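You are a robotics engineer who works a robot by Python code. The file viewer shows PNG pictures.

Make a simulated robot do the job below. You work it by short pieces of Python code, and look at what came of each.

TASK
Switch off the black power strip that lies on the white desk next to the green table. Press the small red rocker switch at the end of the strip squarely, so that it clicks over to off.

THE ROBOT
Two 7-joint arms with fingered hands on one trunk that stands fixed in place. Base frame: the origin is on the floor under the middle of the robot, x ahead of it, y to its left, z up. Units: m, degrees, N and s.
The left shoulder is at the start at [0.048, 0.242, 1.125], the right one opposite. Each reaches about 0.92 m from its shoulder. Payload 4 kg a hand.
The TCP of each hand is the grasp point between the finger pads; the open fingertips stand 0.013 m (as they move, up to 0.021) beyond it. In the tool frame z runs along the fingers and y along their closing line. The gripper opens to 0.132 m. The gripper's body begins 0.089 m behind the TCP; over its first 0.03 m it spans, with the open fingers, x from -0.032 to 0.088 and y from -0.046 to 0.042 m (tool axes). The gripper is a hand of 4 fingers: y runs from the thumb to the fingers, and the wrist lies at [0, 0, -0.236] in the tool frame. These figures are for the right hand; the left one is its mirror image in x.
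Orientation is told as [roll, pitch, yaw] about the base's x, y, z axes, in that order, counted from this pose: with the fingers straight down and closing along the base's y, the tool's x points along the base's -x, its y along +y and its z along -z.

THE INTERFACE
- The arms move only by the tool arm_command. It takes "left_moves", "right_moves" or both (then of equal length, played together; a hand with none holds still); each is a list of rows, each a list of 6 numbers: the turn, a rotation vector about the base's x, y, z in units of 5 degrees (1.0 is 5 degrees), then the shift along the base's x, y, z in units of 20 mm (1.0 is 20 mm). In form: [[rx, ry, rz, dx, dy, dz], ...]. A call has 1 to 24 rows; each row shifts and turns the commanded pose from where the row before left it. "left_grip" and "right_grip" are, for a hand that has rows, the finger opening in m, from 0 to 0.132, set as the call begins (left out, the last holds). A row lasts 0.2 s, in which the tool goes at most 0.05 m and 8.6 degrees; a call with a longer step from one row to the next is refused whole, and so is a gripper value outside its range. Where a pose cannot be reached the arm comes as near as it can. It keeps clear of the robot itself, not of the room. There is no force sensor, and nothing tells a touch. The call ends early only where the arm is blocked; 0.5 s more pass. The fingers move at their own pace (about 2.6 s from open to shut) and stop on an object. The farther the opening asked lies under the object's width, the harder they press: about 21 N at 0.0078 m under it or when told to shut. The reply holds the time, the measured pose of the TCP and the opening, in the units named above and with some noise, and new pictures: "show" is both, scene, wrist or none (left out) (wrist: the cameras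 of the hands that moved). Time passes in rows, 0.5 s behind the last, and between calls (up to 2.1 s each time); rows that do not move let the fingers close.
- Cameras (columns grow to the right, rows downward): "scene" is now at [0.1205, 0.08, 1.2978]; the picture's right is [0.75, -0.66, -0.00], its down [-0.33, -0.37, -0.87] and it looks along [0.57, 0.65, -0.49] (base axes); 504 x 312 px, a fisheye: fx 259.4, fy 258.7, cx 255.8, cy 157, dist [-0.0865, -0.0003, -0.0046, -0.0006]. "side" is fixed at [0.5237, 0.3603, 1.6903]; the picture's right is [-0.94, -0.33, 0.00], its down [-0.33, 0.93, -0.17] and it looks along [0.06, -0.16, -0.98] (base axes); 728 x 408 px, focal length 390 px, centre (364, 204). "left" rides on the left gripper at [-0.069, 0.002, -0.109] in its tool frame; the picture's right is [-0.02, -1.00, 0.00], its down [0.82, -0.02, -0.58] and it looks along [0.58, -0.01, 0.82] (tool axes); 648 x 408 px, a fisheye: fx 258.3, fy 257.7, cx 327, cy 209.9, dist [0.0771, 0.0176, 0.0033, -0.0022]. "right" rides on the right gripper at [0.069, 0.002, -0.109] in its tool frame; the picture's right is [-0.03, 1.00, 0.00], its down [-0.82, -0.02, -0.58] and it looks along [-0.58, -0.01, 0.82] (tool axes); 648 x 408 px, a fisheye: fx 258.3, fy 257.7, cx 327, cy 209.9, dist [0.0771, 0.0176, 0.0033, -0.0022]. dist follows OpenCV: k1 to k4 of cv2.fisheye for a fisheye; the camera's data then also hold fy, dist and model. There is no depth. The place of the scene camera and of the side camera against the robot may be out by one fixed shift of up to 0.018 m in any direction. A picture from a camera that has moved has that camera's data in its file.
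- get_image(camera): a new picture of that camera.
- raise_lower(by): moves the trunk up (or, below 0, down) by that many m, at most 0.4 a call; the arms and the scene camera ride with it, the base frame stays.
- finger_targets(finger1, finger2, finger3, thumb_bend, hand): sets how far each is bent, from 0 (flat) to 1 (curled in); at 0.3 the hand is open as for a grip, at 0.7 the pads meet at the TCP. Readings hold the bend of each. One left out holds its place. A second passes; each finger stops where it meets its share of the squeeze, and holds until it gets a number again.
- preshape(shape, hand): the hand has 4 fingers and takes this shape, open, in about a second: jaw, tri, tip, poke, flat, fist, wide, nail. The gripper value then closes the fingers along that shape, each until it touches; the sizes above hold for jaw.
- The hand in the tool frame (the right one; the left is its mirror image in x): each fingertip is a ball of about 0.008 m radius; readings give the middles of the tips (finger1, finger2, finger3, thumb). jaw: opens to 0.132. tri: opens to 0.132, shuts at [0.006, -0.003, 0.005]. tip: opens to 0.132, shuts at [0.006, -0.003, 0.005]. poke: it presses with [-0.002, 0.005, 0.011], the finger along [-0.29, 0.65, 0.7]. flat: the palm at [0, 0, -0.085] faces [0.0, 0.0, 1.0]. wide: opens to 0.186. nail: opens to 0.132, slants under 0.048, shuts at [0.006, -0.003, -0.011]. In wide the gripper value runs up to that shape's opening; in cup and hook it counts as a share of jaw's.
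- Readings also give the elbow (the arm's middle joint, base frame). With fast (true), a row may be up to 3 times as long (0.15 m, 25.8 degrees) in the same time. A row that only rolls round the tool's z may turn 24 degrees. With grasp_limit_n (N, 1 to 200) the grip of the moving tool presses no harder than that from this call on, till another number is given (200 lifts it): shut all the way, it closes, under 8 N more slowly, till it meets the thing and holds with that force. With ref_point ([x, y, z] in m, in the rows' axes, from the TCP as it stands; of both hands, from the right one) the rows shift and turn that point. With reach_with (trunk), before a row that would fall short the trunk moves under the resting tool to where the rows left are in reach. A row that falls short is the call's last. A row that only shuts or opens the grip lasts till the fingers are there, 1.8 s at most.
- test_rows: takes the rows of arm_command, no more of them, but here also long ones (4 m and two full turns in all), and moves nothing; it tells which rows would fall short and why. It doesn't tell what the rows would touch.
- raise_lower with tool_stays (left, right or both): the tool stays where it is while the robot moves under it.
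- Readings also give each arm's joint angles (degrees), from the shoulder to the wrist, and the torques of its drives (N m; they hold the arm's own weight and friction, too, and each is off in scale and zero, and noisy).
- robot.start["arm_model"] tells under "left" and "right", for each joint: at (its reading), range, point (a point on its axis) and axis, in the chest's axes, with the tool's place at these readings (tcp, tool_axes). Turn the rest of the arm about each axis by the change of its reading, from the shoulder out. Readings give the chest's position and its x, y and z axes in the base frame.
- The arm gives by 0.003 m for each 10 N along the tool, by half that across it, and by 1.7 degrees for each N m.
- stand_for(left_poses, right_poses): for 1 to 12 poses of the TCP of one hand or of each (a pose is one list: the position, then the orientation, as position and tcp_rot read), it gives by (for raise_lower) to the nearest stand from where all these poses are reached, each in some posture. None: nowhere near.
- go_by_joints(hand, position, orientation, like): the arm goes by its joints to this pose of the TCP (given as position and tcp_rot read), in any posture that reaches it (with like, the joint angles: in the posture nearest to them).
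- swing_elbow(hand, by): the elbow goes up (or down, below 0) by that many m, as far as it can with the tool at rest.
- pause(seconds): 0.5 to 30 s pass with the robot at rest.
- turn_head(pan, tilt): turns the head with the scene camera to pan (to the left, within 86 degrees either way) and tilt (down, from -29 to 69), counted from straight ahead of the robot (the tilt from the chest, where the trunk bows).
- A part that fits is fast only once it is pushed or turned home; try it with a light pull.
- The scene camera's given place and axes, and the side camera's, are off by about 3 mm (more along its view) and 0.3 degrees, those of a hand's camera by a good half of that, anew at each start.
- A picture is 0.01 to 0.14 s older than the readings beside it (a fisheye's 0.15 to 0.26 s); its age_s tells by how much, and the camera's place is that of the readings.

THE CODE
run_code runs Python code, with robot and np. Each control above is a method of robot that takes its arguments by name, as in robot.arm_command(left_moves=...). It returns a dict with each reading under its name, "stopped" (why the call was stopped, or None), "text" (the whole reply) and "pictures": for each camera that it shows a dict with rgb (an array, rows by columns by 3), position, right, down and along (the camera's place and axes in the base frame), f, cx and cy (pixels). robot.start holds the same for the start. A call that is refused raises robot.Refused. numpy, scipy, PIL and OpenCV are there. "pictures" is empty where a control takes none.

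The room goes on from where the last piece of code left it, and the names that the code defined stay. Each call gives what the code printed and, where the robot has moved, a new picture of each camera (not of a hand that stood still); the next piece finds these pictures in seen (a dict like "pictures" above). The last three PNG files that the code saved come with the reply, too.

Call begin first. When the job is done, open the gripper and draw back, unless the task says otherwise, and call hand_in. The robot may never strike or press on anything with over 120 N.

Request:
begin()

```text
The code runs in /workdir/runs/start0.
t: 0.0
left_position: [0.3861, 0.4736, 1.0298]
left_tcp_rot: [0.1, 0.0, 0.0]
left_grip_width: 0.1319
left_shape: jaw
left_bend: [0.3, 0.3, 0.3, 0.3]
left_fingertips: [[-0.0178, 0.0731, 0.0047], [0.0181, 0.074, 0.004], [0.0176, -0.0739, 0.005], [-0.0177, -0.0738, 0.0049]]
left_joint angles: [77.1, 83.2, -44.7, 111.7, -81.9, 115.3, -60.6]
left_joint torques: [9.05, 4.34, 7.1, -0.65, 0.06, -0.03, -0.04]
left_elbow: [0.1155, 0.5911, 1.1241]
right_position: [0.5428, 0.026, 1.0612]
right_tcp_rot: [0.0, 0.2, -0.1]
right_grip_width: 0.1321
right_shape: jaw
right_bend: [0.3, 0.3, 0.3, 0.3]
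right_fingertips: [[0.018, 0.0744, 0.0047], [-0.0184, 0.0741, 0.0054], [-0.0183, -0.074, 0.0048], [0.0184, -0.0743, 0.004]]
right_joint angles: [100.0, 3.6, -64.9, 71.4, 85.4, -115.2, -22.4]
right_joint torques: [21.79, -0.86, 6.66, 0.51, -0.06, 0.1, -0.1]
right_elbow: [0.4001, -0.2388, 1.1624]
trunk travel left (down, up): [-0.353, 0.402]
chest position: [0.0292, -0.0004, 1.1265]
chest axes: [[0.9941, -0.0002, -0.1085], [0.0002, 1.0, -0.0001], [0.1085, 0.0, 0.9941]]
head pan, tilt: [48.7, 29.5]
at 0 s; pictures: scene, right, left, side
```

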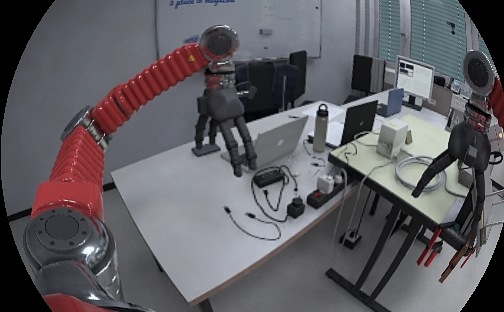

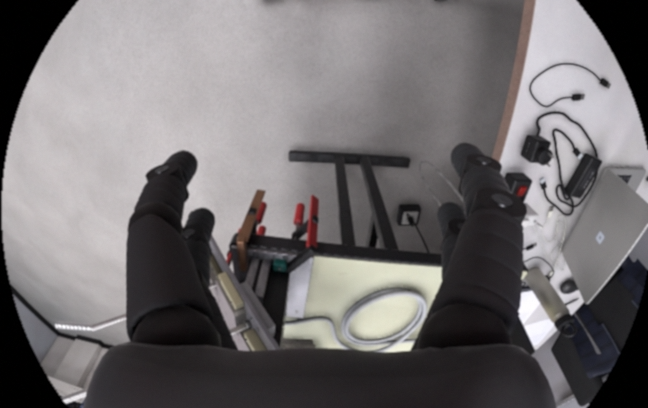

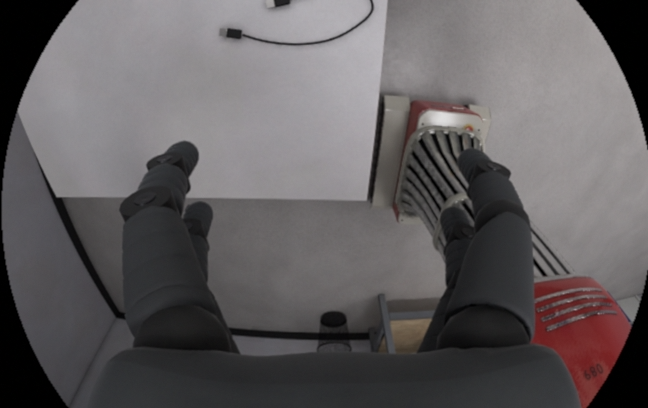

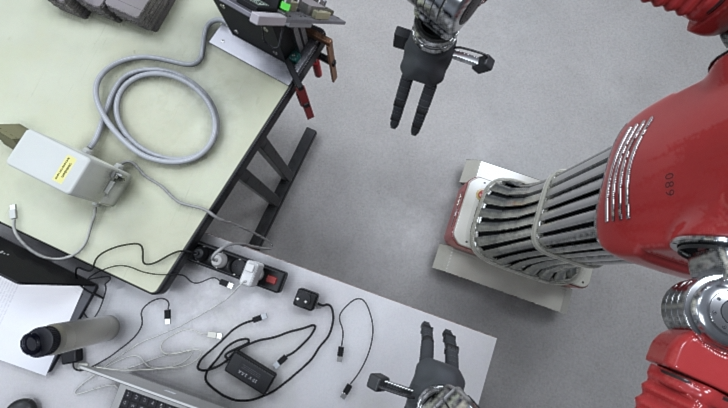

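```python
import cv2, json
from PIL import Image
S=robot.start
print(S.keys())
for k,p in S['pictures'].items():
    print(k,{a:b for a,b in p.items() if a!='rgb'})
def crop(p,box,s,name):
    im=Image.fromarray(np.asarray(p['rgb']).astype(np.uint8)).crop(box)
    im=im.resize((im.width*s,im.height*s),Image.BICUBIC); im.save(name)
crop(S['pictures']['side'],(180,220,330,330),7,'a.png')
crop(S['pictures']['scene'],(280,150,370,230),10,'b.png')
crop(S['pictures']['right'],(480,130,580,230),8,'c.png')
print(S['arm_model'])
```

```text
dict_keys(['stopped', 'text', 't', 'left_position', 'left_tcp_rot', 'left_grip_width', 'left_shape', 'left_bend', 'left_fingertips', 'left_joint angles', 'left_joint torques', 'left_elbow', 'right_position', 'right_tcp_rot', 'right_grip_width', 'right_shape', 'right_bend', 'right_fingertips', 'right_joint angles', 'right_joint torques', 'right_elbow', 'trunk travel left (down, up)', 'chest position', 'chest axes', 'head pan, tilt', 'pictures', 'arm_model'])
scene {'position': array([0.1205, 0.08  , 1.2978]), 'right': array([ 7.510e-01, -6.603e-01, -6.000e-04]), 'down': array([-0.3258, -0.3698, -0.8701]), 'along': array([ 0.5743,  0.6537, -0.4929]), 'f': 259.4, 'cx': 255.8, 'cy': 157.0, 'fy': 258.7, 'dist': array([-0.0865, -0.0003, -0.0046, -0.0006]), 'model': 'fisheye', 'age_s': 0.161}
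right {'position': array([0.4745, 0.0262, 1.1704]), 'right': array([ 0.0248,  0.9997, -0.001 ]), 'down': array([ 0.8175, -0.0197,  0.5756]), 'along': array([ 0.5755, -0.015 , -0.8176]), 'f': 258.3, 'cx': 327.0, 'cy': 209.9, 'fy': 257.7, 'dist': array([ 0.0771,  0.0176,  0.0033, -0.0022]), 'model': 'fisheye', 'age_s': 0.208}
left {'position': array([0.4576, 0.4759, 1.1412]), 'right': array([ 2.470e-02, -9.997e-01,  2.000e-04]), 'down': array([-0.8155, -0.0201,  0.5785]), 'along': array([-0.5783, -0.0144, -0.8156]), 'f': 258.3, 'cx': 327.0, 'cy': 209.9, 'fy': 257.7, 'dist': array([ 0.0771,  0.0176,  0.0033, -0.0022]), 'model': 'fisheye', 'age_s': 0.187}
side {'position': array([0.5237, 0.3603, 1.6903]), 'right': array([-0.9433, -0.3319,  0.    ]), 'down': array([-0.3268,  0.9289, -0.1741]), 'along': array([ 0.0578, -0.1643, -0.9847]), 'f': 390.2, 'cx': 364.0, 'cy': 204.0, 'age_s': 0.041}
{'left': {'at': [77.11, 83.25, -44.68, 111.72, -81.88, 115.25, -60.62], 'range': [[-66.0, 170.0], [-23.0, 147.0], [-147.0, 147.0], [2.0, 144.0], [-164.0, 164.0], [-115.0, 115.0], [-172.0, 172.0]], 'point': [[0.0189, 0.1703, 0.0014], [0.0189, 0.2423, 0.0014], [0.031, 0.3477, -0.0013], [0.0853, 0.5909, 0.0088], [0.1751, 0.572, 0.0674], [0.3386, 0.4734, 0.1805], [0.3446, 0.4734, 0.1258]], 'axis': [[0.0, -1.0, -0.0001], [0.2222, -0.0001, 0.975], [-0.1147, -0.9931, 0.0261], [0.5321, -0.0836, -0.8425], [-0.7369, 0.4443, -0.5095], [0.4878, 0.8712, 0.0542], [-0.1089, -0.0008, 0.9941]], 'slides': [False, False, False, False, False, False, False], 'tcp': [0.3644, 0.4736, -0.0544], 'tool_axes': [[-0.9941, 0.0002, -0.1089], [0.0001, 1.0, 0.0008], [0.1089, 0.0008, -0.9941]]}, 'right': {'at': [100.01, 3.64, -64.94, 71.44, 85.4, -115.2, -22.39], 'range': [[-66.0, 170.0], [-23.0, 147.0], [-147.0, 147.0],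 [2.0, 144.0], [-164.0, 164.0], [-115.0, 115.0], [-172.0, 172.0]], 'point': [[0.0189, -0.1705, 0.0014], [0.0189, -0.2425, 0.0014], [0.1231, -0.2492, 0.0199], [0.3658, -0.2371, 0.0762], [0.4256, -0.1604, 0.1252], [0.4914, 0.0253, 0.2274], [0.4974, 0.0253, 0.1727]], 'axis': [[0.0, -1.0, -0.0001], [0.1746, 0.0001, -0.9846], [0.9826, -0.0636, 0.1743], [-0.1847, -0.4228, 0.8872], [0.2964, 0.8367, 0.4605], [0.9192, -0.3808, 0.1002], [0.1084, -0.0001, -0.9941]], 'slides': [False, False, False, False, False, False, False], 'tcp': [0.517, 0.0253, -0.0076], 'tool_axes': [[-0.9941, -0.0002, -0.1084], [-0.0002, 1.0, -0.0001], [0.1084, -0.0001, -0.9941]]}}
at 0 s; pictures: a.png, b.png, c.png
```

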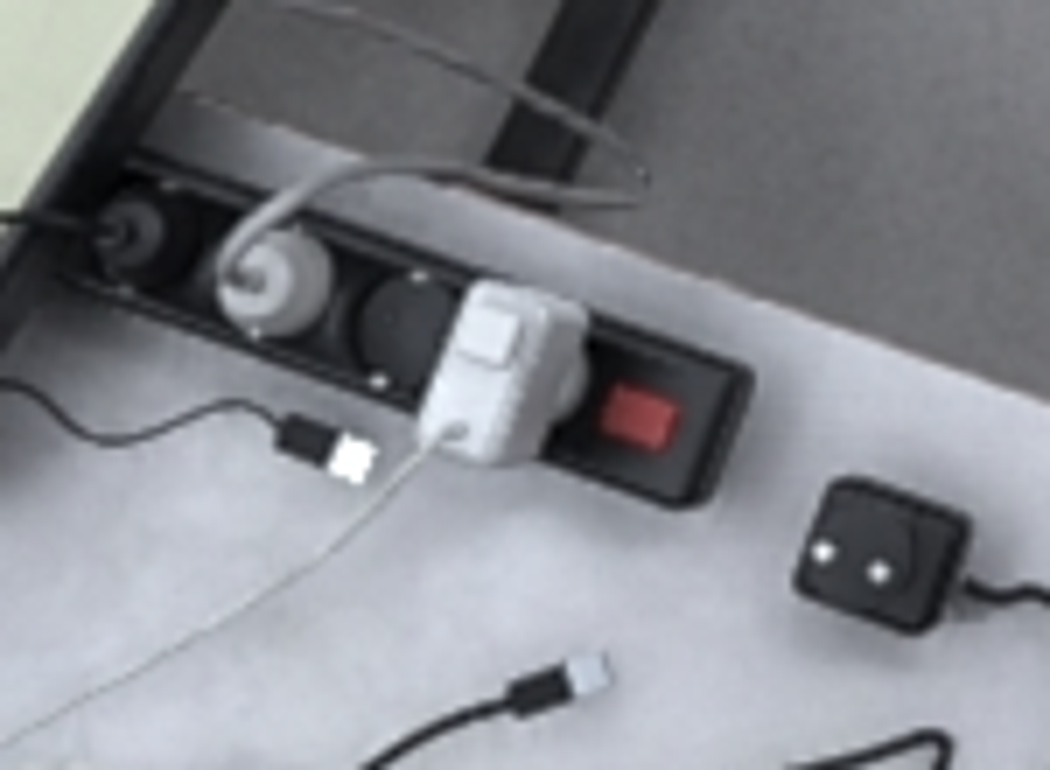

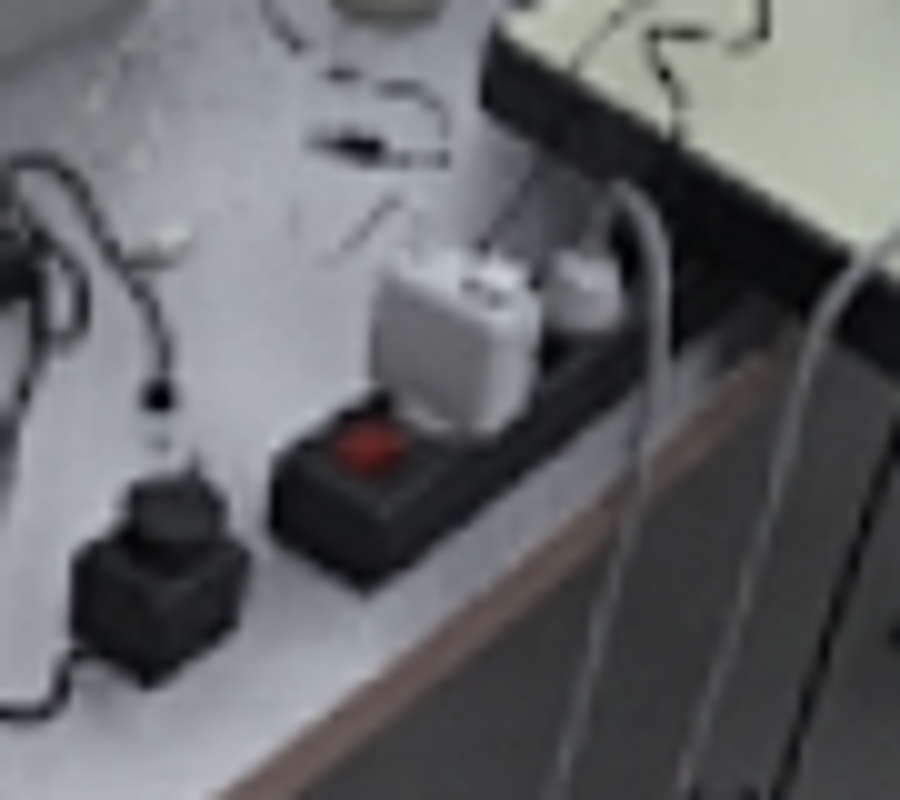

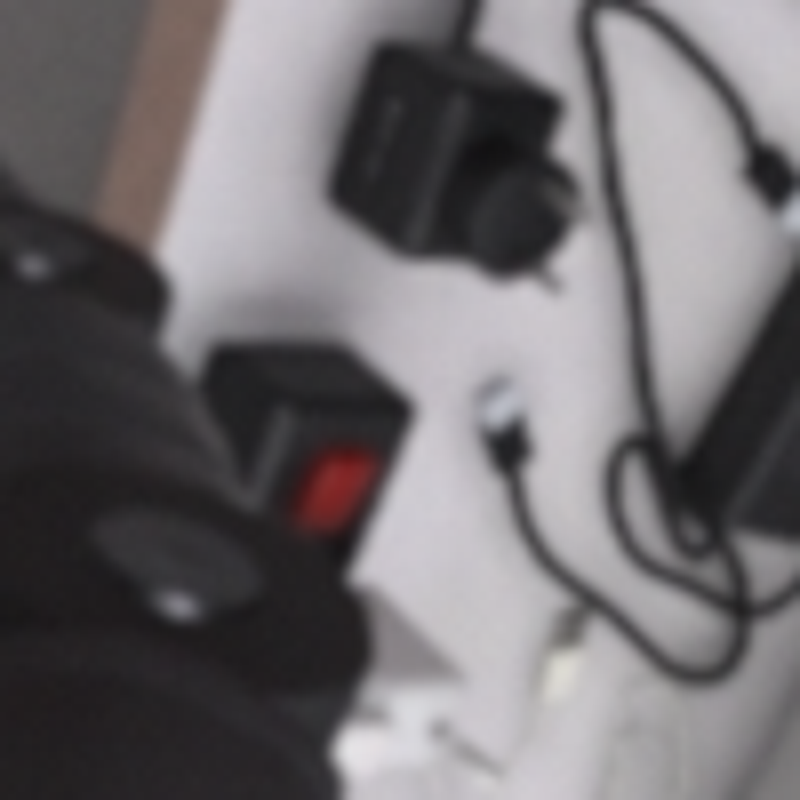

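```python
from scipy.spatial.transform import Rotation as Rot
def ray(p,u,v):
    fx=p['f']; fy=p.get('fy',fx)
    if p.get('model')=='fisheye':
        K=np.array([[fx,0,p['cx']],[0,fy,p['cy']],[0,0,1.]])
        xd=(u-p['cx'])/fx; yd=(v-p['cy'])/fy
        td=np.hypot(xd,yd); t=td; k=p['dist']
        for i in range(50):
            t=td/(1+k[0]*t**2+k[1]*t**4+k[2]*t**6+k[3]*t**8)
        d=np.array([np.sin(t)*xd/max(td,1e-9),np.sin(t)*yd/max(td,1e-9),np.cos(t)])
    else:
        d=np.array([(u-p['cx'])/fx,(v-p['cy'])/fy,1.])
    w=d[0]*np.array(p['right'])+d[1]*np.array(p['down'])+d[2]*np.array(p['along'])
    return np.array(p['position']),w/np.linalg.norm(w)
def proj(p,X):
    d=np.array(X)-p['position']; c=np.array([d@p['right'],d@p['down'],d@p['along']])
    fx=p['f']; fy=p.get('fy',fx)
    if p.get('model')=='fisheye':
        r=np.hypot(c[0],c[1]); t=np.arctan2(r,c[2]); k=p['dist']
        td=t*(1+k[0]*t**2+k[1]*t**4+k[2]*t**6+k[3]*t**8)
        return np.array([p['cx']+fx*td*c[0]/r,p['cy']+fy*td*c[1]/r])
    return np.array([p['cx']+fx*c[0]/c[2],p['cy']+fy*c[1]/c[2]])
def tri(rs):
    A=np.zeros((3,3));b=np.zeros(3)
    for o,d in rs:
        M=np.eye(3)-np.outer(d,d);A+=M;b+=M@o
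    X=np.linalg.solve(A,b)
    return X,[round(float(np.linalg.norm(np.cross(X-o,d))),4) for o,d in rs]
def atz(r,z):
    o,d=r; return o+d*(z-o[2])/d[2]
P0=S['pictures']
rs=[ray(P0['side'],180+642/7-.5,220+418/7-.5),ray(P0['scene'],280+37-.5,150+44.8-.5),ray(P0['right'],480+335/8-.5,130+490/8-.5)]
print(tri(rs)); print(tri(rs[:2])); print(tri(rs[1:])); print(tri(rs[::2]))
# adapter prong / white plug top
print('white top',tri([ray(P0['side'],180+490/7-.5,220+335/7-.5),ray(P0['scene'],280+49.5-.5,150+28-.5)]))
print('adapter',tri([ray(P0['side'],180+850/7-.5,220+560/7-.5),ray(P0['scene'],280+17.5-.5,150+46-.5)]))
print('desk corner',tri([ray(P0['side'],496,338),ray(P0['scene'],190,302),ray(P0['left'],367,199)]))
print('bottle',tri([ray(P0['side'],33,344),ray(P0['scene'],322,106)]))
print('green corner',tri([ray(P0['side'],158,292),ray(P0['scene'],329,153)]))
```

```text
(array([0.72584067, 0.44780115, 0.75883684]), [0.0024, 0.01, 0.0084])
(array([0.71926093, 0.44756807, 0.77253111]), [0.0034, 0.0034])
(array([0.73842056, 0.46041364, 0.74539362]), [0.0082, 0.0082])
(array([0.72793225, 0.44618131, 0.74923101]), [0.0018, 0.0018])
white top (array([0.76134512, 0.43479118, 0.82802345]), [0.0036, 0.0036])
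adapter (array([0.63371725, 0.4642682 , 0.80384786]), [0.0041, 0.0041])
desk corner (array([0.18623843, 0.39653357, 0.73007342]), [0.0062, 0.0016, 0.0074])
bottle (array([1.04031928, 0.67957905, 0.95636589]), [0.0043, 0.0043])
green corner (array([0.93628339, 0.55265191, 0.80985766]), [0.0034, 0.0034])
at 0 s; pictures: none, as the robot has not moved
```

```python
r=robot.preshape(shape='poke',hand='left')
print(r['text'])
for rot in ([0,0,0],[0,0,90],[0,0,180],[0,0,-90],[0,-20,0],[0,-30,0]):
    try:
        q=robot.stand_for(left_poses=[[0.725,0.447,0.775]+rot,[0.725,0.447,0.87]+rot])
        print(rot,q['text'])
    except Exception as e: print(rot,e)
```

```text
t: 1.6
left_position: [0.3857, 0.4734, 1.0295]
left_tcp_rot: [0.1, 0.1, 0.0]
left_grip_width: 0.0003
left_shape: poke
left_bend: [0.8, 0.81, 0.8, 0.31]
left_fingertips: [[-0.0182, 0.0087, -0.0287], [0.0184, 0.0092, -0.0311], [0.0185, -0.01, -0.0312], [-0.001, 0.0001, 0.0069]]
left_joint angles: [77.1, 83.3, -44.7, 111.8, -81.8, 115.2, -60.6]
left_joint torques: [9.25, 4.13, 7.19, -0.65, 0.1, -0.07, -0.05]
left_elbow: [0.1141, 0.5931, 1.1239]
right_position: [0.5432, 0.0256, 1.0588]
right_tcp_rot: [0.0, 0.2, -0.1]
right_grip_width: 0.1321
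right_shape: jaw
right_bend: [0.3, 0.3, 0.3, 0.3]
right_fingertips: [[0.018, 0.0744, 0.0047], [-0.0184, 0.0741, 0.0054], [-0.0183, -0.074, 0.0048], [0.0184, -0.0743, 0.004]]
right_joint angles: [99.9, 3.7, -64.9, 71.6, 85.4, -115.2, -22.3]
right_joint torques: [21.83, -1.05, 6.76, 0.67, -0.06, 0.09, -0.1]
right_elbow: [0.4007, -0.2355, 1.1601]
trunk travel left (down, up): [-0.353, 0.402]
chest position: [0.0292, -0.0004, 1.1265]
chest axes: [[0.9941, -0.0002, -0.1085], [0.0002, 1.0, -0.0001], [0.1085, 0.0, 0.9941]]
head pan, tilt: [48.7, 29.5]
[0, 0, 0] by: None
[0, 0, 90] by: None
[0, 0, 180] by: None
[0, 0, -90] by: None
[0, -20, 0] by: -0.2
[0, -30, 0] by: -0.2
at 2 s; pictures: scene, left, side
```

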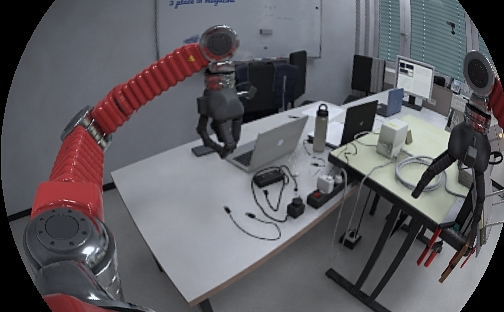

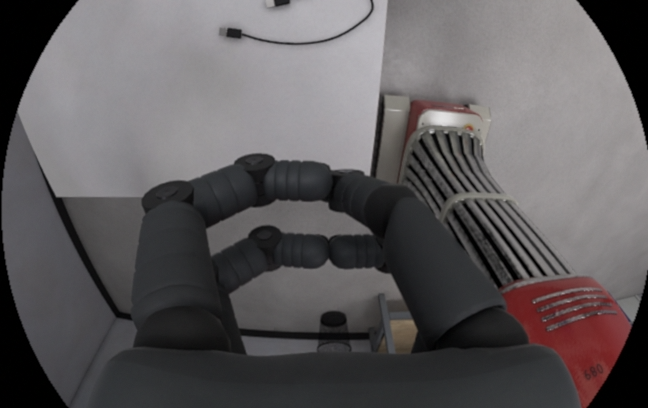

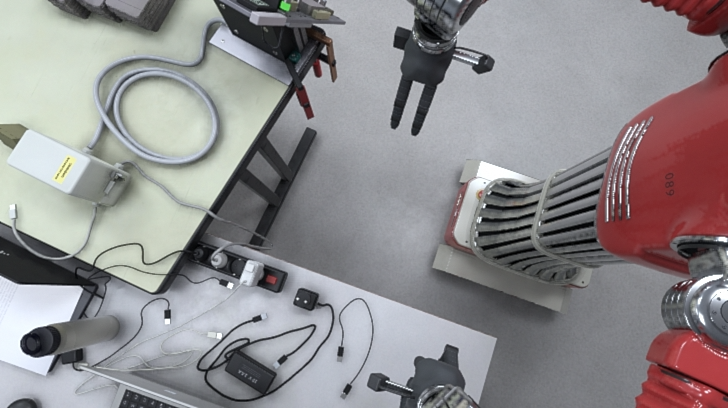

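```python
R0=np.diag([-1.,1,-1])
last=r
def Rof(rpy): return Rot.from_euler('xyz',rpy,degrees=True).as_matrix()@R0
def rows_to(st,hand,pos,rpy,step=0.03,astep=6,n=None):
    p0=np.array(st[hand+'_position']); Ra=Rof(st[hand+'_tcp_rot']); Rb=Rof(rpy)
    rv=Rot.from_matrix(Rb@Ra.T).as_rotvec(degrees=True); d=np.array(pos)-p0
    if n is None: n=int(max(1,np.ceil(np.linalg.norm(d)/step),np.ceil(np.linalg.norm(rv)/astep)))
    return [list(map(float,np.r_[rv/5/n,d/0.02/n]))]*n
def brief(r,h=('left',)):
    for k in h:
        print(k,r[k+'_position'],r[k+'_tcp_rot'],'elbow',r[k+'_elbow'],'q',r[k+'_joint angles'])
    print('stopped',r['stopped'],'chest',r['chest position'])
for rot in ([0,-20,0],[-15,-25,0],[0,-25,0],[-15,-30,0],[0,-30,15]):
    q=robot.stand_for(left_poses=[[0.725,0.447,0.765]+rot,[0.725,0.447,0.87]+rot])
    print(rot,q['text'])
print(robot.test_rows(left_moves=rows_to(last,'left',[0.62,0.45,0.95],[0,-25,0]))['text'])
for nm,px in dict(clamp=(310,115),clamp2=(333,78),cable=(272,247)).items(): print(nm,atz(ray(P0['side'],*px),0.78))
print('laptop',tri([ray(P0['side'],82,368),ray(P0['scene'],307,116)]))
```

```text
[0, -20, 0] by: -0.2
[-15, -25, 0] by: -0.3
[0, -25, 0] by: -0.2
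[-15, -30, 0] by: -0.3
[0, -30, 15] by: -0.2
every row is in reach
left fingertips at the last pose, as now bent (base frame): [[0.623, 0.459, 0.987], [0.59, 0.46, 0.973], [0.59, 0.44, 0.973], [0.623, 0.45, 0.947]]
clamp [0.7769328  0.04218357 0.78      ]
clamp2 [ 0.75730356 -0.06900959  0.78      ]
cable [0.74512997 0.37509761 0.78      ]
laptop (array([0.96072444, 0.70174152, 0.91992454]), [0.0026, 0.0026])
at 2 s; pictures: scene, side
```

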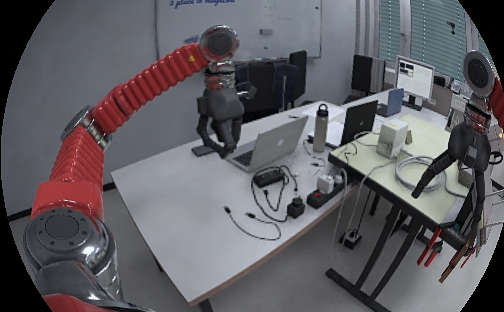

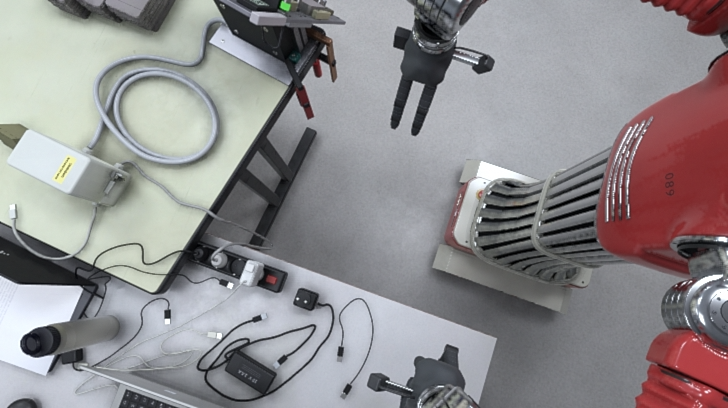

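```python
last=robot.arm_command(left_moves=rows_to(last,'left',[0.64,0.45,1.03],[0,-25,0])); brief(last)
last=robot.raise_lower(by=-0.1); brief(last,('left','right')); print(last['chest axes'])
```

```text
left [0.6401, 0.4512, 1.0311] [0.1, -25.1, -0.3] elbow [0.2591, 0.5276, 1.0941] q [82.0, 56.8, -47.2, 84.0, -111.3, 95.8, -72.0]
stopped None chest [0.0294, -0.0004, 1.1265]
left [0.6385, 0.4512, 0.9347] [-0.2, -25.0, -0.1] elbow [0.2644, 0.5373, 0.9927] q [86.2, 60.5, -46.5, 89.5, -108.5, 96.4, -69.4]
right [0.5425, 0.0265, 0.9624] [0.0, 0.1, -0.1] elbow [0.4247, -0.2468, 1.0626] q [105.6, 5.3, -65.4, 77.6, 88.5, -115.2, -17.2]
stopped None chest [0.053, 0.0009, 1.0276]
[[0.9793, -0.0001, -0.2022], [0.0001, 1.0, 0.0], [0.2022, 0.0, 0.9793]]
at 6 s; pictures: scene, right, left, side
```

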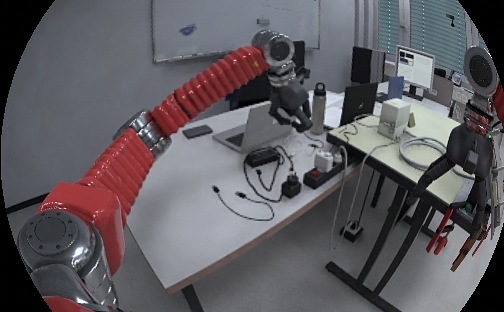

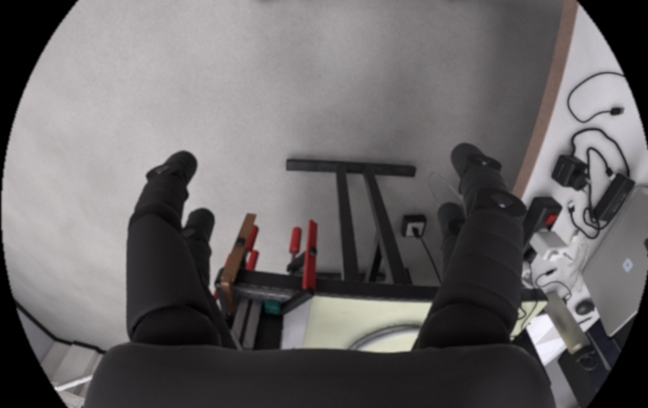

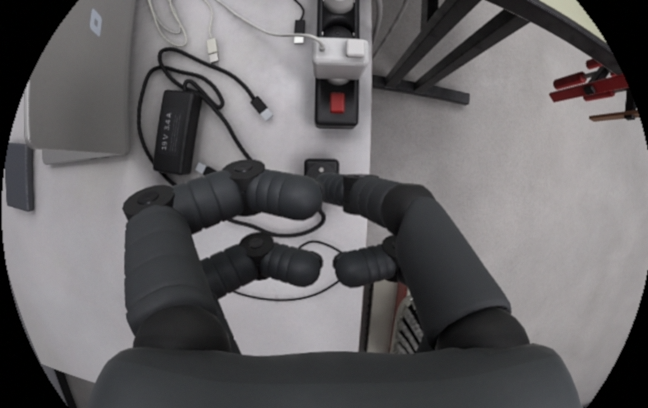

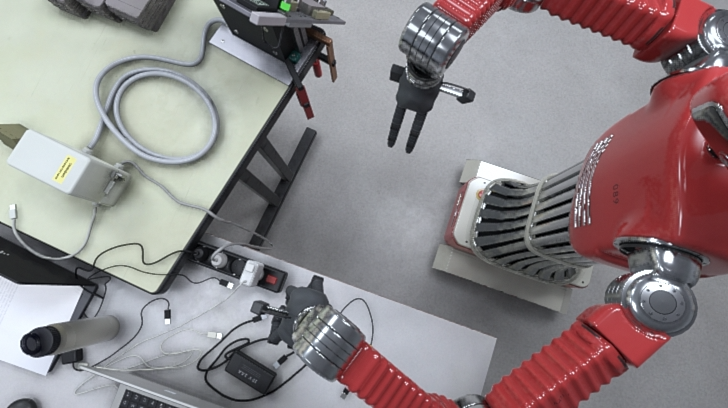

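```python
print(last['left_fingertips'],last['left_bend'])
V=[dict(seen)]
last=robot.raise_lower(by=-0.12,tool_stays='left'); brief(last,('left','right')); print(last['chest axes'])
print(robot.test_rows(left_moves=rows_to(last,'left',[0.725,0.447,0.80],[0,-25,0])+[[0,0,0,0,0,-2]])['text'])
last=robot.arm_command(left_moves=rows_to(last,'left',[0.68,0.45,0.865],[0,-25,0],step=0.02)); brief(last)
robot.pause(seconds=0.5)
g=robot.get_image(camera='left'); print(g.keys())
p=g['pictures']['left']; V.append({'left':p})
crop(p,(270,20,410,180),6,'a.png')
```

```text
[[-0.0184, 0.0109, -0.0332], [0.0179, 0.0105, -0.0336], [0.0185, -0.0112, -0.0326], [-0.0004, -0.0002, 0.0059]] [0.81, 0.8, 0.81, 0.31]
left [0.6389, 0.4507, 0.9351] [0.2, -25.2, -0.3] elbow [0.3241, 0.5262, 0.9129] q [108.6, 56.9, -41.5, 87.1, -107.3, 113.3, -70.0]
right [0.5427, 0.0262, 0.8413] [0.0, 0.1, -0.1] elbow [0.4645, -0.2591, 0.9367] q [115.1, 7.4, -65.5, 86.6, 92.9, -115.2, -9.3]
stopped None chest [0.094, -0.0017, 0.9061]
[[0.934, 0.0, -0.3572], [0.0, 1.0, 0.0], [0.3572, 0.0, 0.934]]
every row is in reach
left fingertips at the last pose, as now bent (base frame): [[0.728, 0.458, 0.795], [0.696, 0.458, 0.78], [0.696, 0.436, 0.78], [0.728, 0.447, 0.752]]
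left [0.6805, 0.4494, 0.8631] [0.0, -25.1, -0.2] elbow [0.3127, 0.5342, 0.9005] q [105.4, 58.9, -51.4, 85.6, -106.3, 100.1, -70.1]
stopped None chest [0.0943, -0.0017, 0.9065]
dict_keys(['stopped', 'text', 'taken', 'pictures'])
at 11 s; pictures: scene, right, left, side, a.png
```

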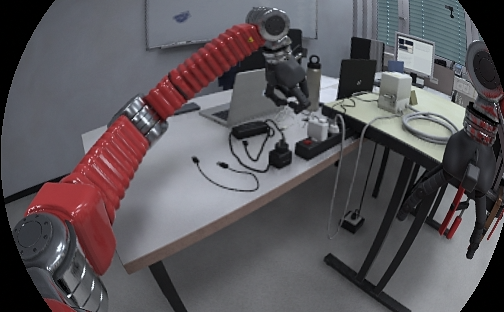

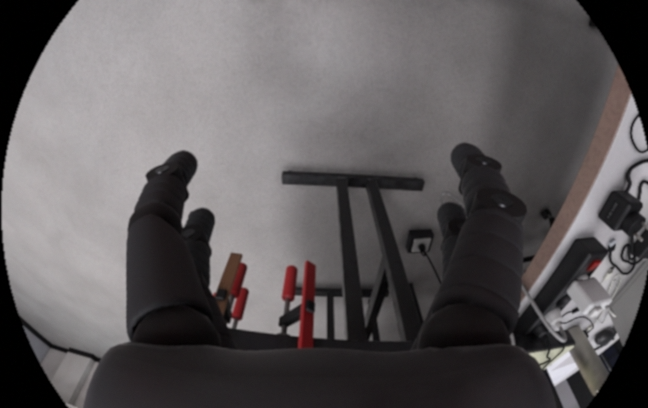

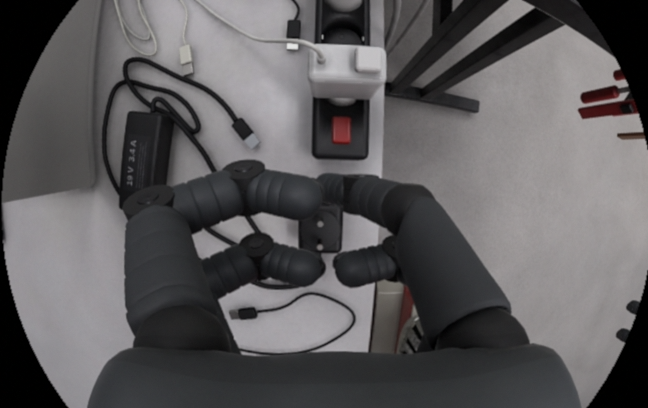

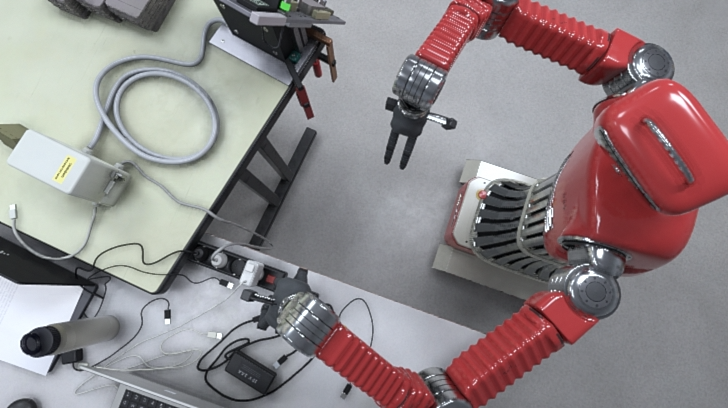

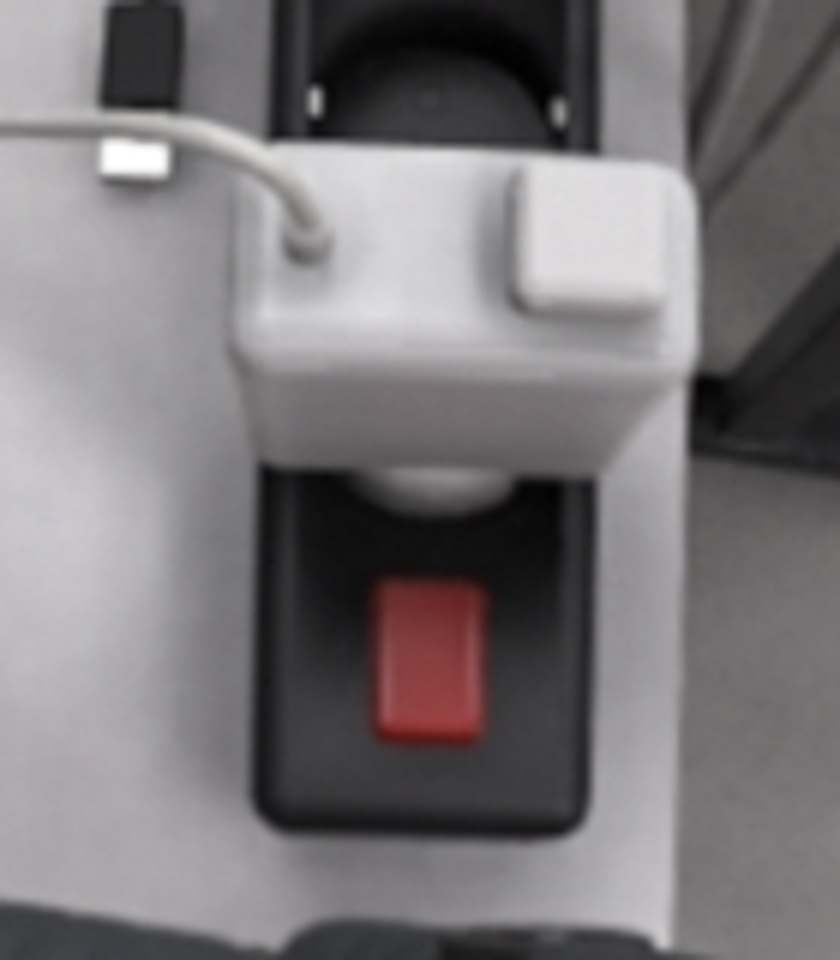

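```python
V.append(dict(seen))
crop(seen['right'],(560,230,630,300),12,'a.png')
crop(seen['scene'],(285,115,345,165),14,'b.png')
for pos,rot in (([0.66,0.29,0.83],[0,-70,60]),([0.68,0.29,0.83],[0,-70,65]),([0.66,0.28,0.83],[0,-65,50])):
    print(pos,rot,robot.test_rows(right_moves=rows_to(last,'right',pos,rot))['text'])
def redc(p,guess,w=20):
    a=np.asarray(p['rgb']).astype(float); u,v=map(int,np.round(proj(p,guess)))
    u0,v0=max(u-w,0),max(v-w,0)
    s=a[v0:v+w,u0:u+w]; m=s[...,0]-(s[...,1]+s[...,2])/2
    m=np.clip(m/np.percentile(m[m>m.max()*.5],50),0,1); m[m<0.25]=0
    yy,xx=np.mgrid[:m.shape[0],:m.shape[1]]
    return (xx*m).sum()/m.sum()+u0,(yy*m).sum()/m.sum()+v0,m.sum()
G=[0.725,0.447,0.765]
rs=[]
for p in (V[0]['left'],V[1]['left'],V[0]['right'],V[2]['right'],P0['right']):
    c=redc(p,G,24 if p is V[1]['left'] or p is V[0]['left'] else 12); print(c,p['position']); rs.append(ray(p,*c[:2]))
print(tri(rs)); print(tri(rs[:2]))
```

```text
[0.66, 0.29, 0.83] [0, -70, 60] every row is in reach
right fingertips at the last pose, as now bent (base frame): [[0.594, 0.325, 0.813], [0.6, 0.336, 0.846], [0.729, 0.262, 0.847], [0.723, 0.251, 0.813]]
[0.68, 0.29, 0.83] [0, -70, 65] every row is in reach
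right fingertips at the last pose, as now bent (base frame): [[0.611, 0.319, 0.812], [0.616, 0.33, 0.846], [0.75, 0.268, 0.846], [0.745, 0.257, 0.812]]
[0.66, 0.28, 0.83] [0, -65, 50] every row is in reach
right fingertips at the last pose, as now bent (base frame): [[0.6, 0.325, 0.812], [0.609, 0.337, 0.845], [0.723, 0.242, 0.845], [0.713, 0.23, 0.812]]
(np.float64(337.1135018125864), np.float64(102.94705682914743), np.float64(268.13286713286715)) [0.6561 0.4515 1.062 ]
(np.float64(341.2192688015967), np.float64(130.39311742114973), np.float64(475.8129496402878)) [0.6971 0.4509 0.9906]
(np.float64(550.4272263287575), np.float64(218.30033438929954), np.float64(82.94890510948906)) [0.4735 0.0273 1.0712]
(np.float64(593.6310125397716), np.float64(264.7163578513943), np.float64(88.31404958677686)) [0.4743 0.0263 0.9506]
(np.float64(521.3704492641364), np.float64(190.4752130131681), np.float64(73.77142857142857)) [0.4745 0.0262 1.1704]
(array([0.72505008, 0.43706018, 0.75984354]), [0.0019, 0.0022, 0.003, 0.0006, 0.0022])
(array([0.7269554 , 0.43647059, 0.76001144]), [0.0003, 0.0003])
at 11 s; pictures: scene, side, a.png, b.png
```

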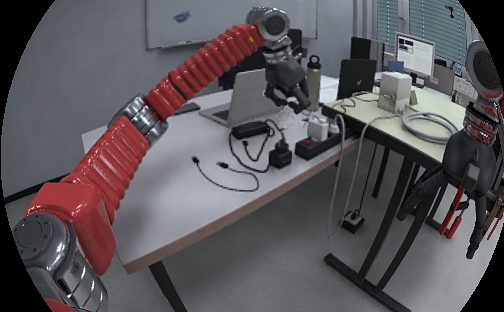

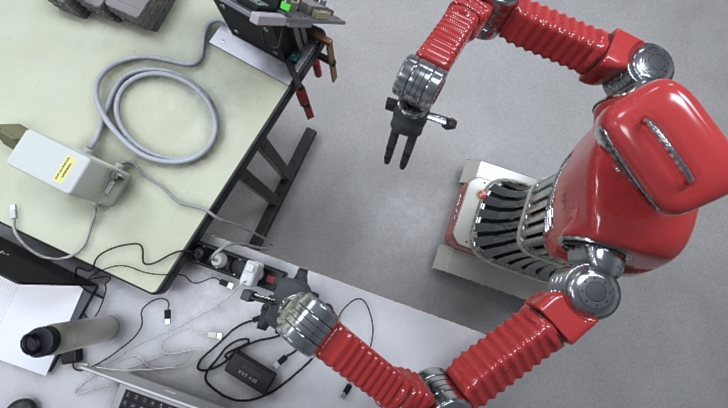

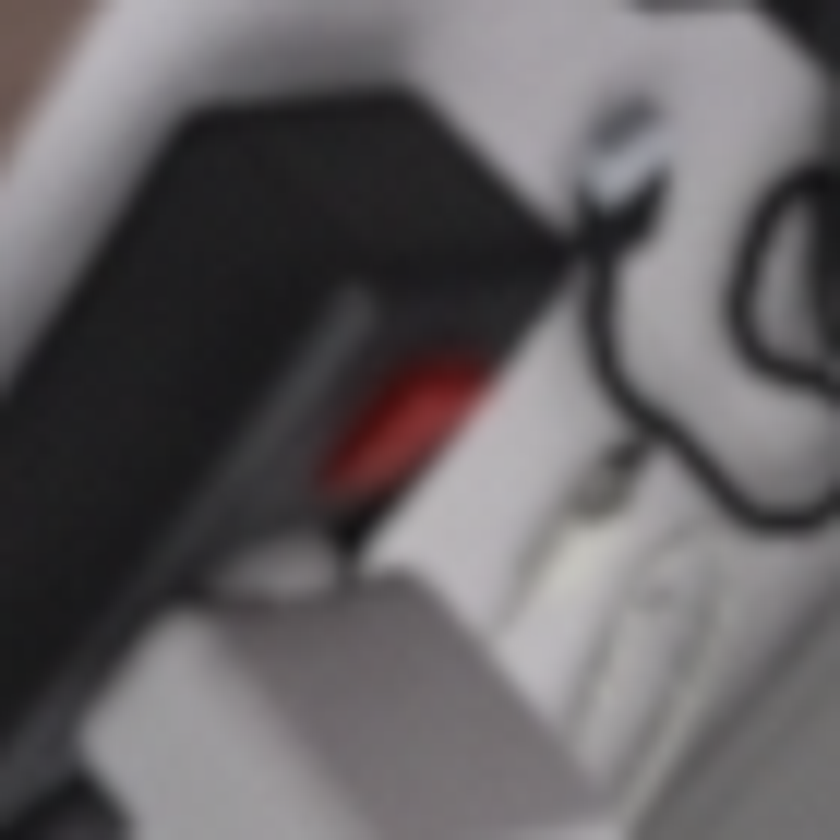

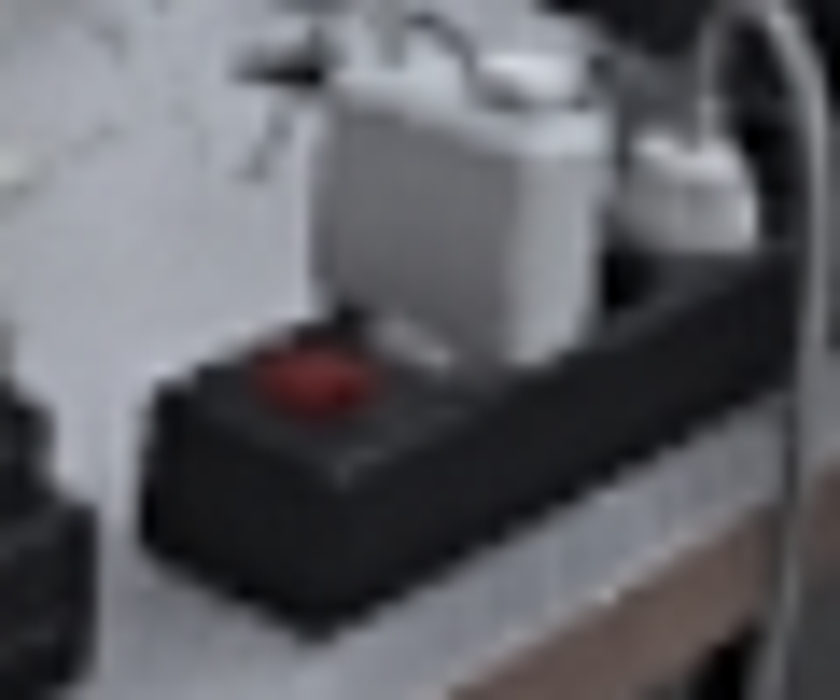

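```python
last=robot.preshape(shape='fist',hand='right')
last=robot.arm_command(right_moves=rows_to(last,'right',[0.665,0.29,0.835],[0,-68,62],step=0.025,astep=5)); brief(last,('left','right'))
last=robot.pause(seconds=0.6)
pr=robot.get_image(camera='right')['pictures']['right']
G=np.array([0.726,0.437,0.760])
def cropat(p,X,w,h,s,name,flip=False):
    u,v=map(int,np.round(proj(p,X))); box=(u-w,v-h,u+w,v+h)
    im=Image.fromarray(np.asarray(p['rgb']).astype(np.uint8)).crop(box); im=im.resize((im.width*s,im.height*s),Image.BICUBIC)
    if flip: im=im.rotate(180)
    im.save(name); print(name,box)
cropat(pr,G,60,45,8,'a.png',True); print(pr['position'])
```

```text
left [0.6805, 0.4495, 0.8632] [-0.1, -25.1, -0.1] elbow [0.317, 0.5325, 0.9013] q [105.1, 59.0, -51.4, 85.6, -106.3, 99.8, -70.1]
right [0.6629, 0.2899, 0.8368] [-0.7, -68.2, 62.7] elbow [0.4639, -0.2134, 0.8698] q [104.7, 0.2, -78.3, 79.8, 55.4, -35.9, -62.1]
stopped None chest [0.0937, -0.0008, 0.9073]
a.png (279, 55, 399, 145)
[0.601  0.1768 0.8135]
at 18 s; pictures: scene, right, side, a.png
```

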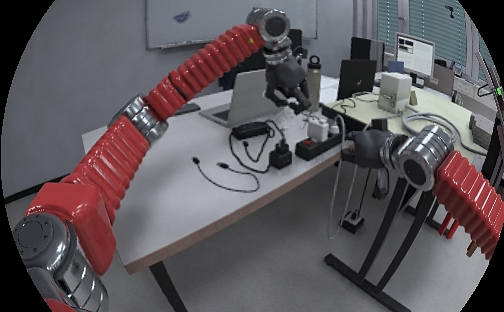

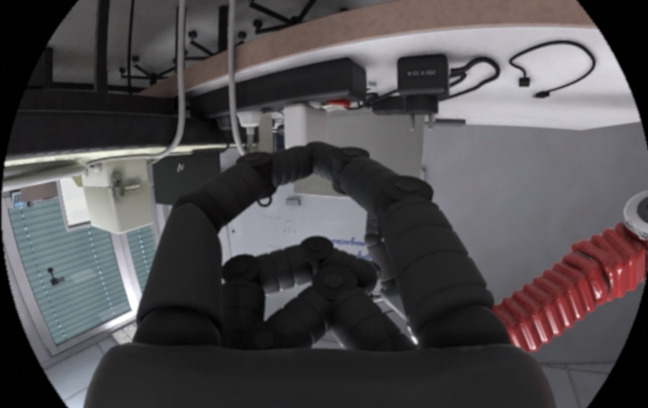

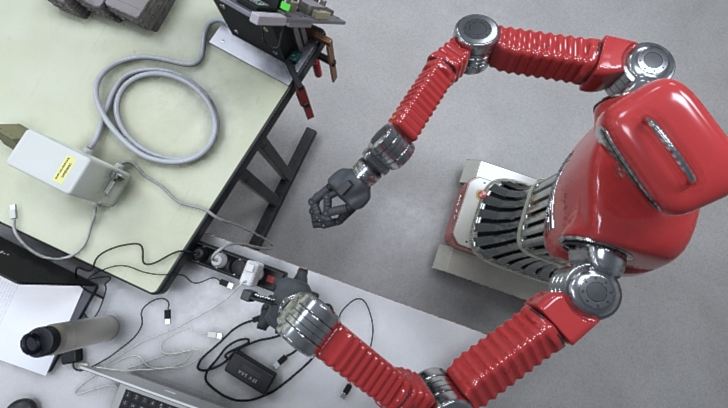

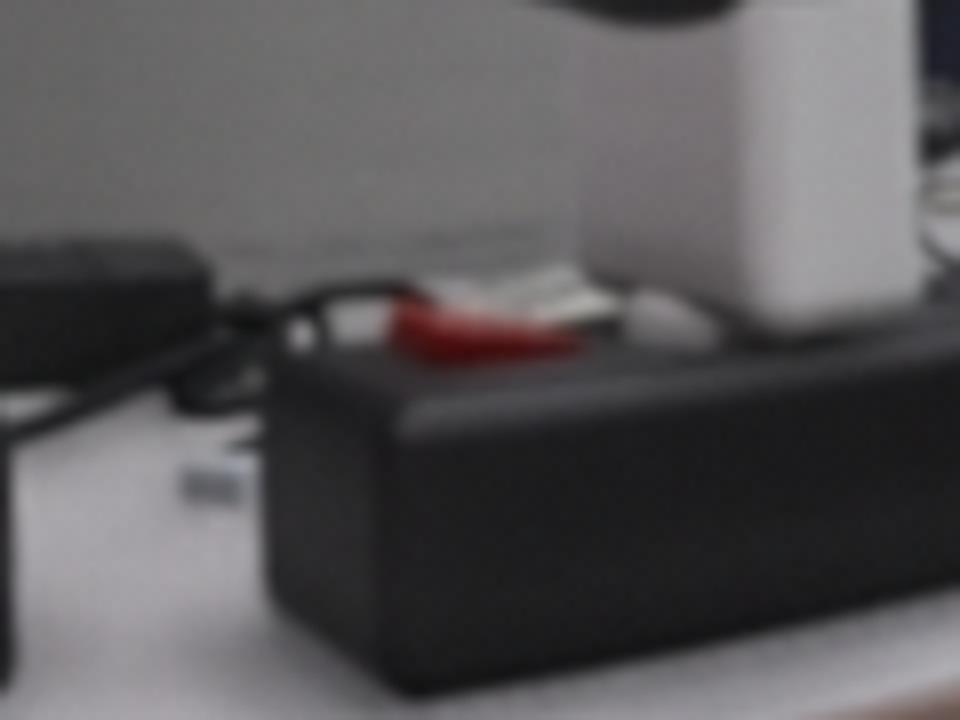

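```python
pl=V[1]['left']
def L(x,y): return ray(pl,270+x/6-.5,20+y/6-.5)
def Rr(x,y): return ray(pr,399-x/8-.5,145-y/8-.5)
print('raised edge mid',tri([L(430,733),Rr(420,308)]))
print('raised edge -y',tri([L(484,733),Rr(445,318)]))
print('low edge -y',tri([L(486,580),Rr(580,345)]))
print('strip corner',tri([L(585,828),Rr(400,425)]))
print('charger top-y near',tri([L(692,365),Rr(745,-50)]))
print('charger bottom -y near',tri([L(603,470),Rr(760,335)]))
for z in (0.757,0.76,0.763):
    print(z,[atz(L(*c),z).round(4) for c in ((372,580),(486,580),(372,735),(486,735))])
print('prongs',tri([ray(pl,320,224),ray(pr,412,129)]),tri([ray(pl,319,246),ray(pr,431,127)]))
print('charger top', tri([L(600,230),ray(pr,288,168)]))
crop(pr,(270,40,470,190),5,'a.png')
print(last['left_fingertips'])
```

```text
raised edge mid (array([0.71687698, 0.43619113, 0.7670739 ]), [0.0005, 0.0005])
raised edge -y (array([0.71705858, 0.42846948, 0.76683185]), [0.0005, 0.0005])
low edge -y (array([0.73884351, 0.42878977, 0.76136086]), [0.001, 0.001])
strip corner (array([0.70373632, 0.41205659, 0.75721307]), [0.0, 0.0])
charger top-y near (array([0.75533019, 0.4110426 , 0.81515444]), [0.001, 0.001])
charger bottom -y near (array([0.75625946, 0.41189432, 0.76316846]), [0.0005, 0.0005])
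0.757 [array([0.74  , 0.4449, 0.757 ]), array([0.7406, 0.4279, 0.757 ]), array([0.7167, 0.4444, 0.757 ]), array([0.7172, 0.4274, 0.757 ])]
0.76 [array([0.7395, 0.445 , 0.76  ]), array([0.74  , 0.4282, 0.76  ]), array([0.7165, 0.4445, 0.76  ]), array([0.717 , 0.4277, 0.76  ])]
0.763 [array([0.7389, 0.445 , 0.763 ]), array([0.7395, 0.4285, 0.763 ]), array([0.7162, 0.4446, 0.763 ]), array([0.7167, 0.428 , 0.763 ])]
prongs (array([0.6499752 , 0.45296457, 0.792482  ]), [0.0001, 0.0001]) (array([0.6306857 , 0.45357411, 0.79029507]), [0.0002, 0.0002])
charger top (array([0.77333407, 0.41800313, 0.83018241]), [0.0089, 0.0089])
[[-0.0184, 0.0109, -0.0332], [0.0179, 0.0105, -0.0336], [0.0185, -0.0112, -0.0326], [-0.0004, -0.0002, 0.0059]]
at 18 s; pictures: a.png
```

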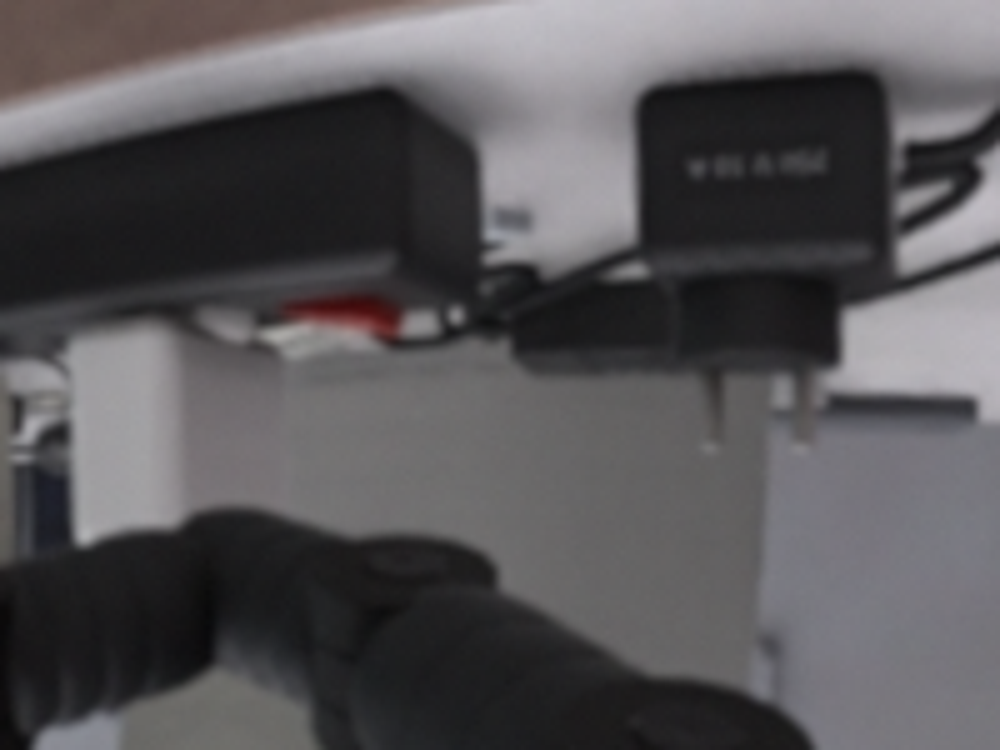

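```python
ROT=[-12,-24,0]
def tipw(st): return np.array(st['left_position'])+Rof(st['left_tcp_rot'])@np.array(st['left_fingertips'][3])
tl=np.array([-0.0005,0,0.0062])
def tcp_for(tip,rot=ROT): return np.array(tip)-Rof(rot)@tl
T=np.array([0.7205,0.4363,0.774])
rows=rows_to(last,'left',tcp_for(T+[-0.005,0,0.07]),ROT,step=0.012,astep=4)
t=robot.test_rows(left_moves=rows+[[0,0,0,0.25,0,-2],[0,0,0,0,0,-2]]); print(t['text'])
if 'every row' in t['text']:
    last=robot.arm_command(left_moves=rows); brief(last)
    last=robot.arm_command(left_moves=rows_to(last,'left',tcp_for(T+[0,0,0.026]),ROT,step=0.01)); brief(last)
    last=robot.pause(seconds=0.6); print(tipw(last),last['left_fingertips'])
    pr=robot.get_image(camera='right')['pictures']['right']; pl2=robot.get_image(camera='left')['pictures']['left']
    cropat(pr,G+[0,0,0.015],60,45,8,'a.png',True); cropat(pl2,G,70,60,7,'b.png')
    print(proj(pr,tipw(last)),proj(pl2,tipw(last)),proj(pl2,[0.728,0.4363,0.764]))
```

```text
every row is in reach
left fingertips at the last pose, as now bent (base frame): [[0.722, 0.455, 0.803], [0.689, 0.455, 0.789], [0.688, 0.434, 0.793], [0.72, 0.437, 0.763]]
left [0.7114, 0.4374, 0.8473] [-12.2, -23.8, 0.4] elbow [0.3341, 0.5148, 0.8965] q [103.8, 54.4, -49.0, 72.6, -99.4, 96.2, -77.9]
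stopped None chest [0.0937, -0.0008, 0.9073]
left [0.718, 0.4377, 0.8053] [-12.1, -23.8, 0.5] elbow [0.3266, 0.5222, 0.8791] q [99.0, 55.4, -49.4, 74.0, -99.7, 91.5, -78.2]
stopped None chest [0.0937, -0.0009, 0.9073]
[0.72069093 0.43617708 0.80052613] [[-0.0184, 0.0109, -0.0332], [0.0179, 0.0105, -0.0336], [0.0185, -0.0112, -0.0326], [-0.0004, -0.0002, 0.0059]]
a.png (279, 69, 399, 159)
b.png (241, 116, 381, 236)
[343.73125274 136.90470507] [323.73227436 190.57302127] [312.33894673 173.11792523]
at 22 s; pictures: scene, left, side, a.png, b.png
```

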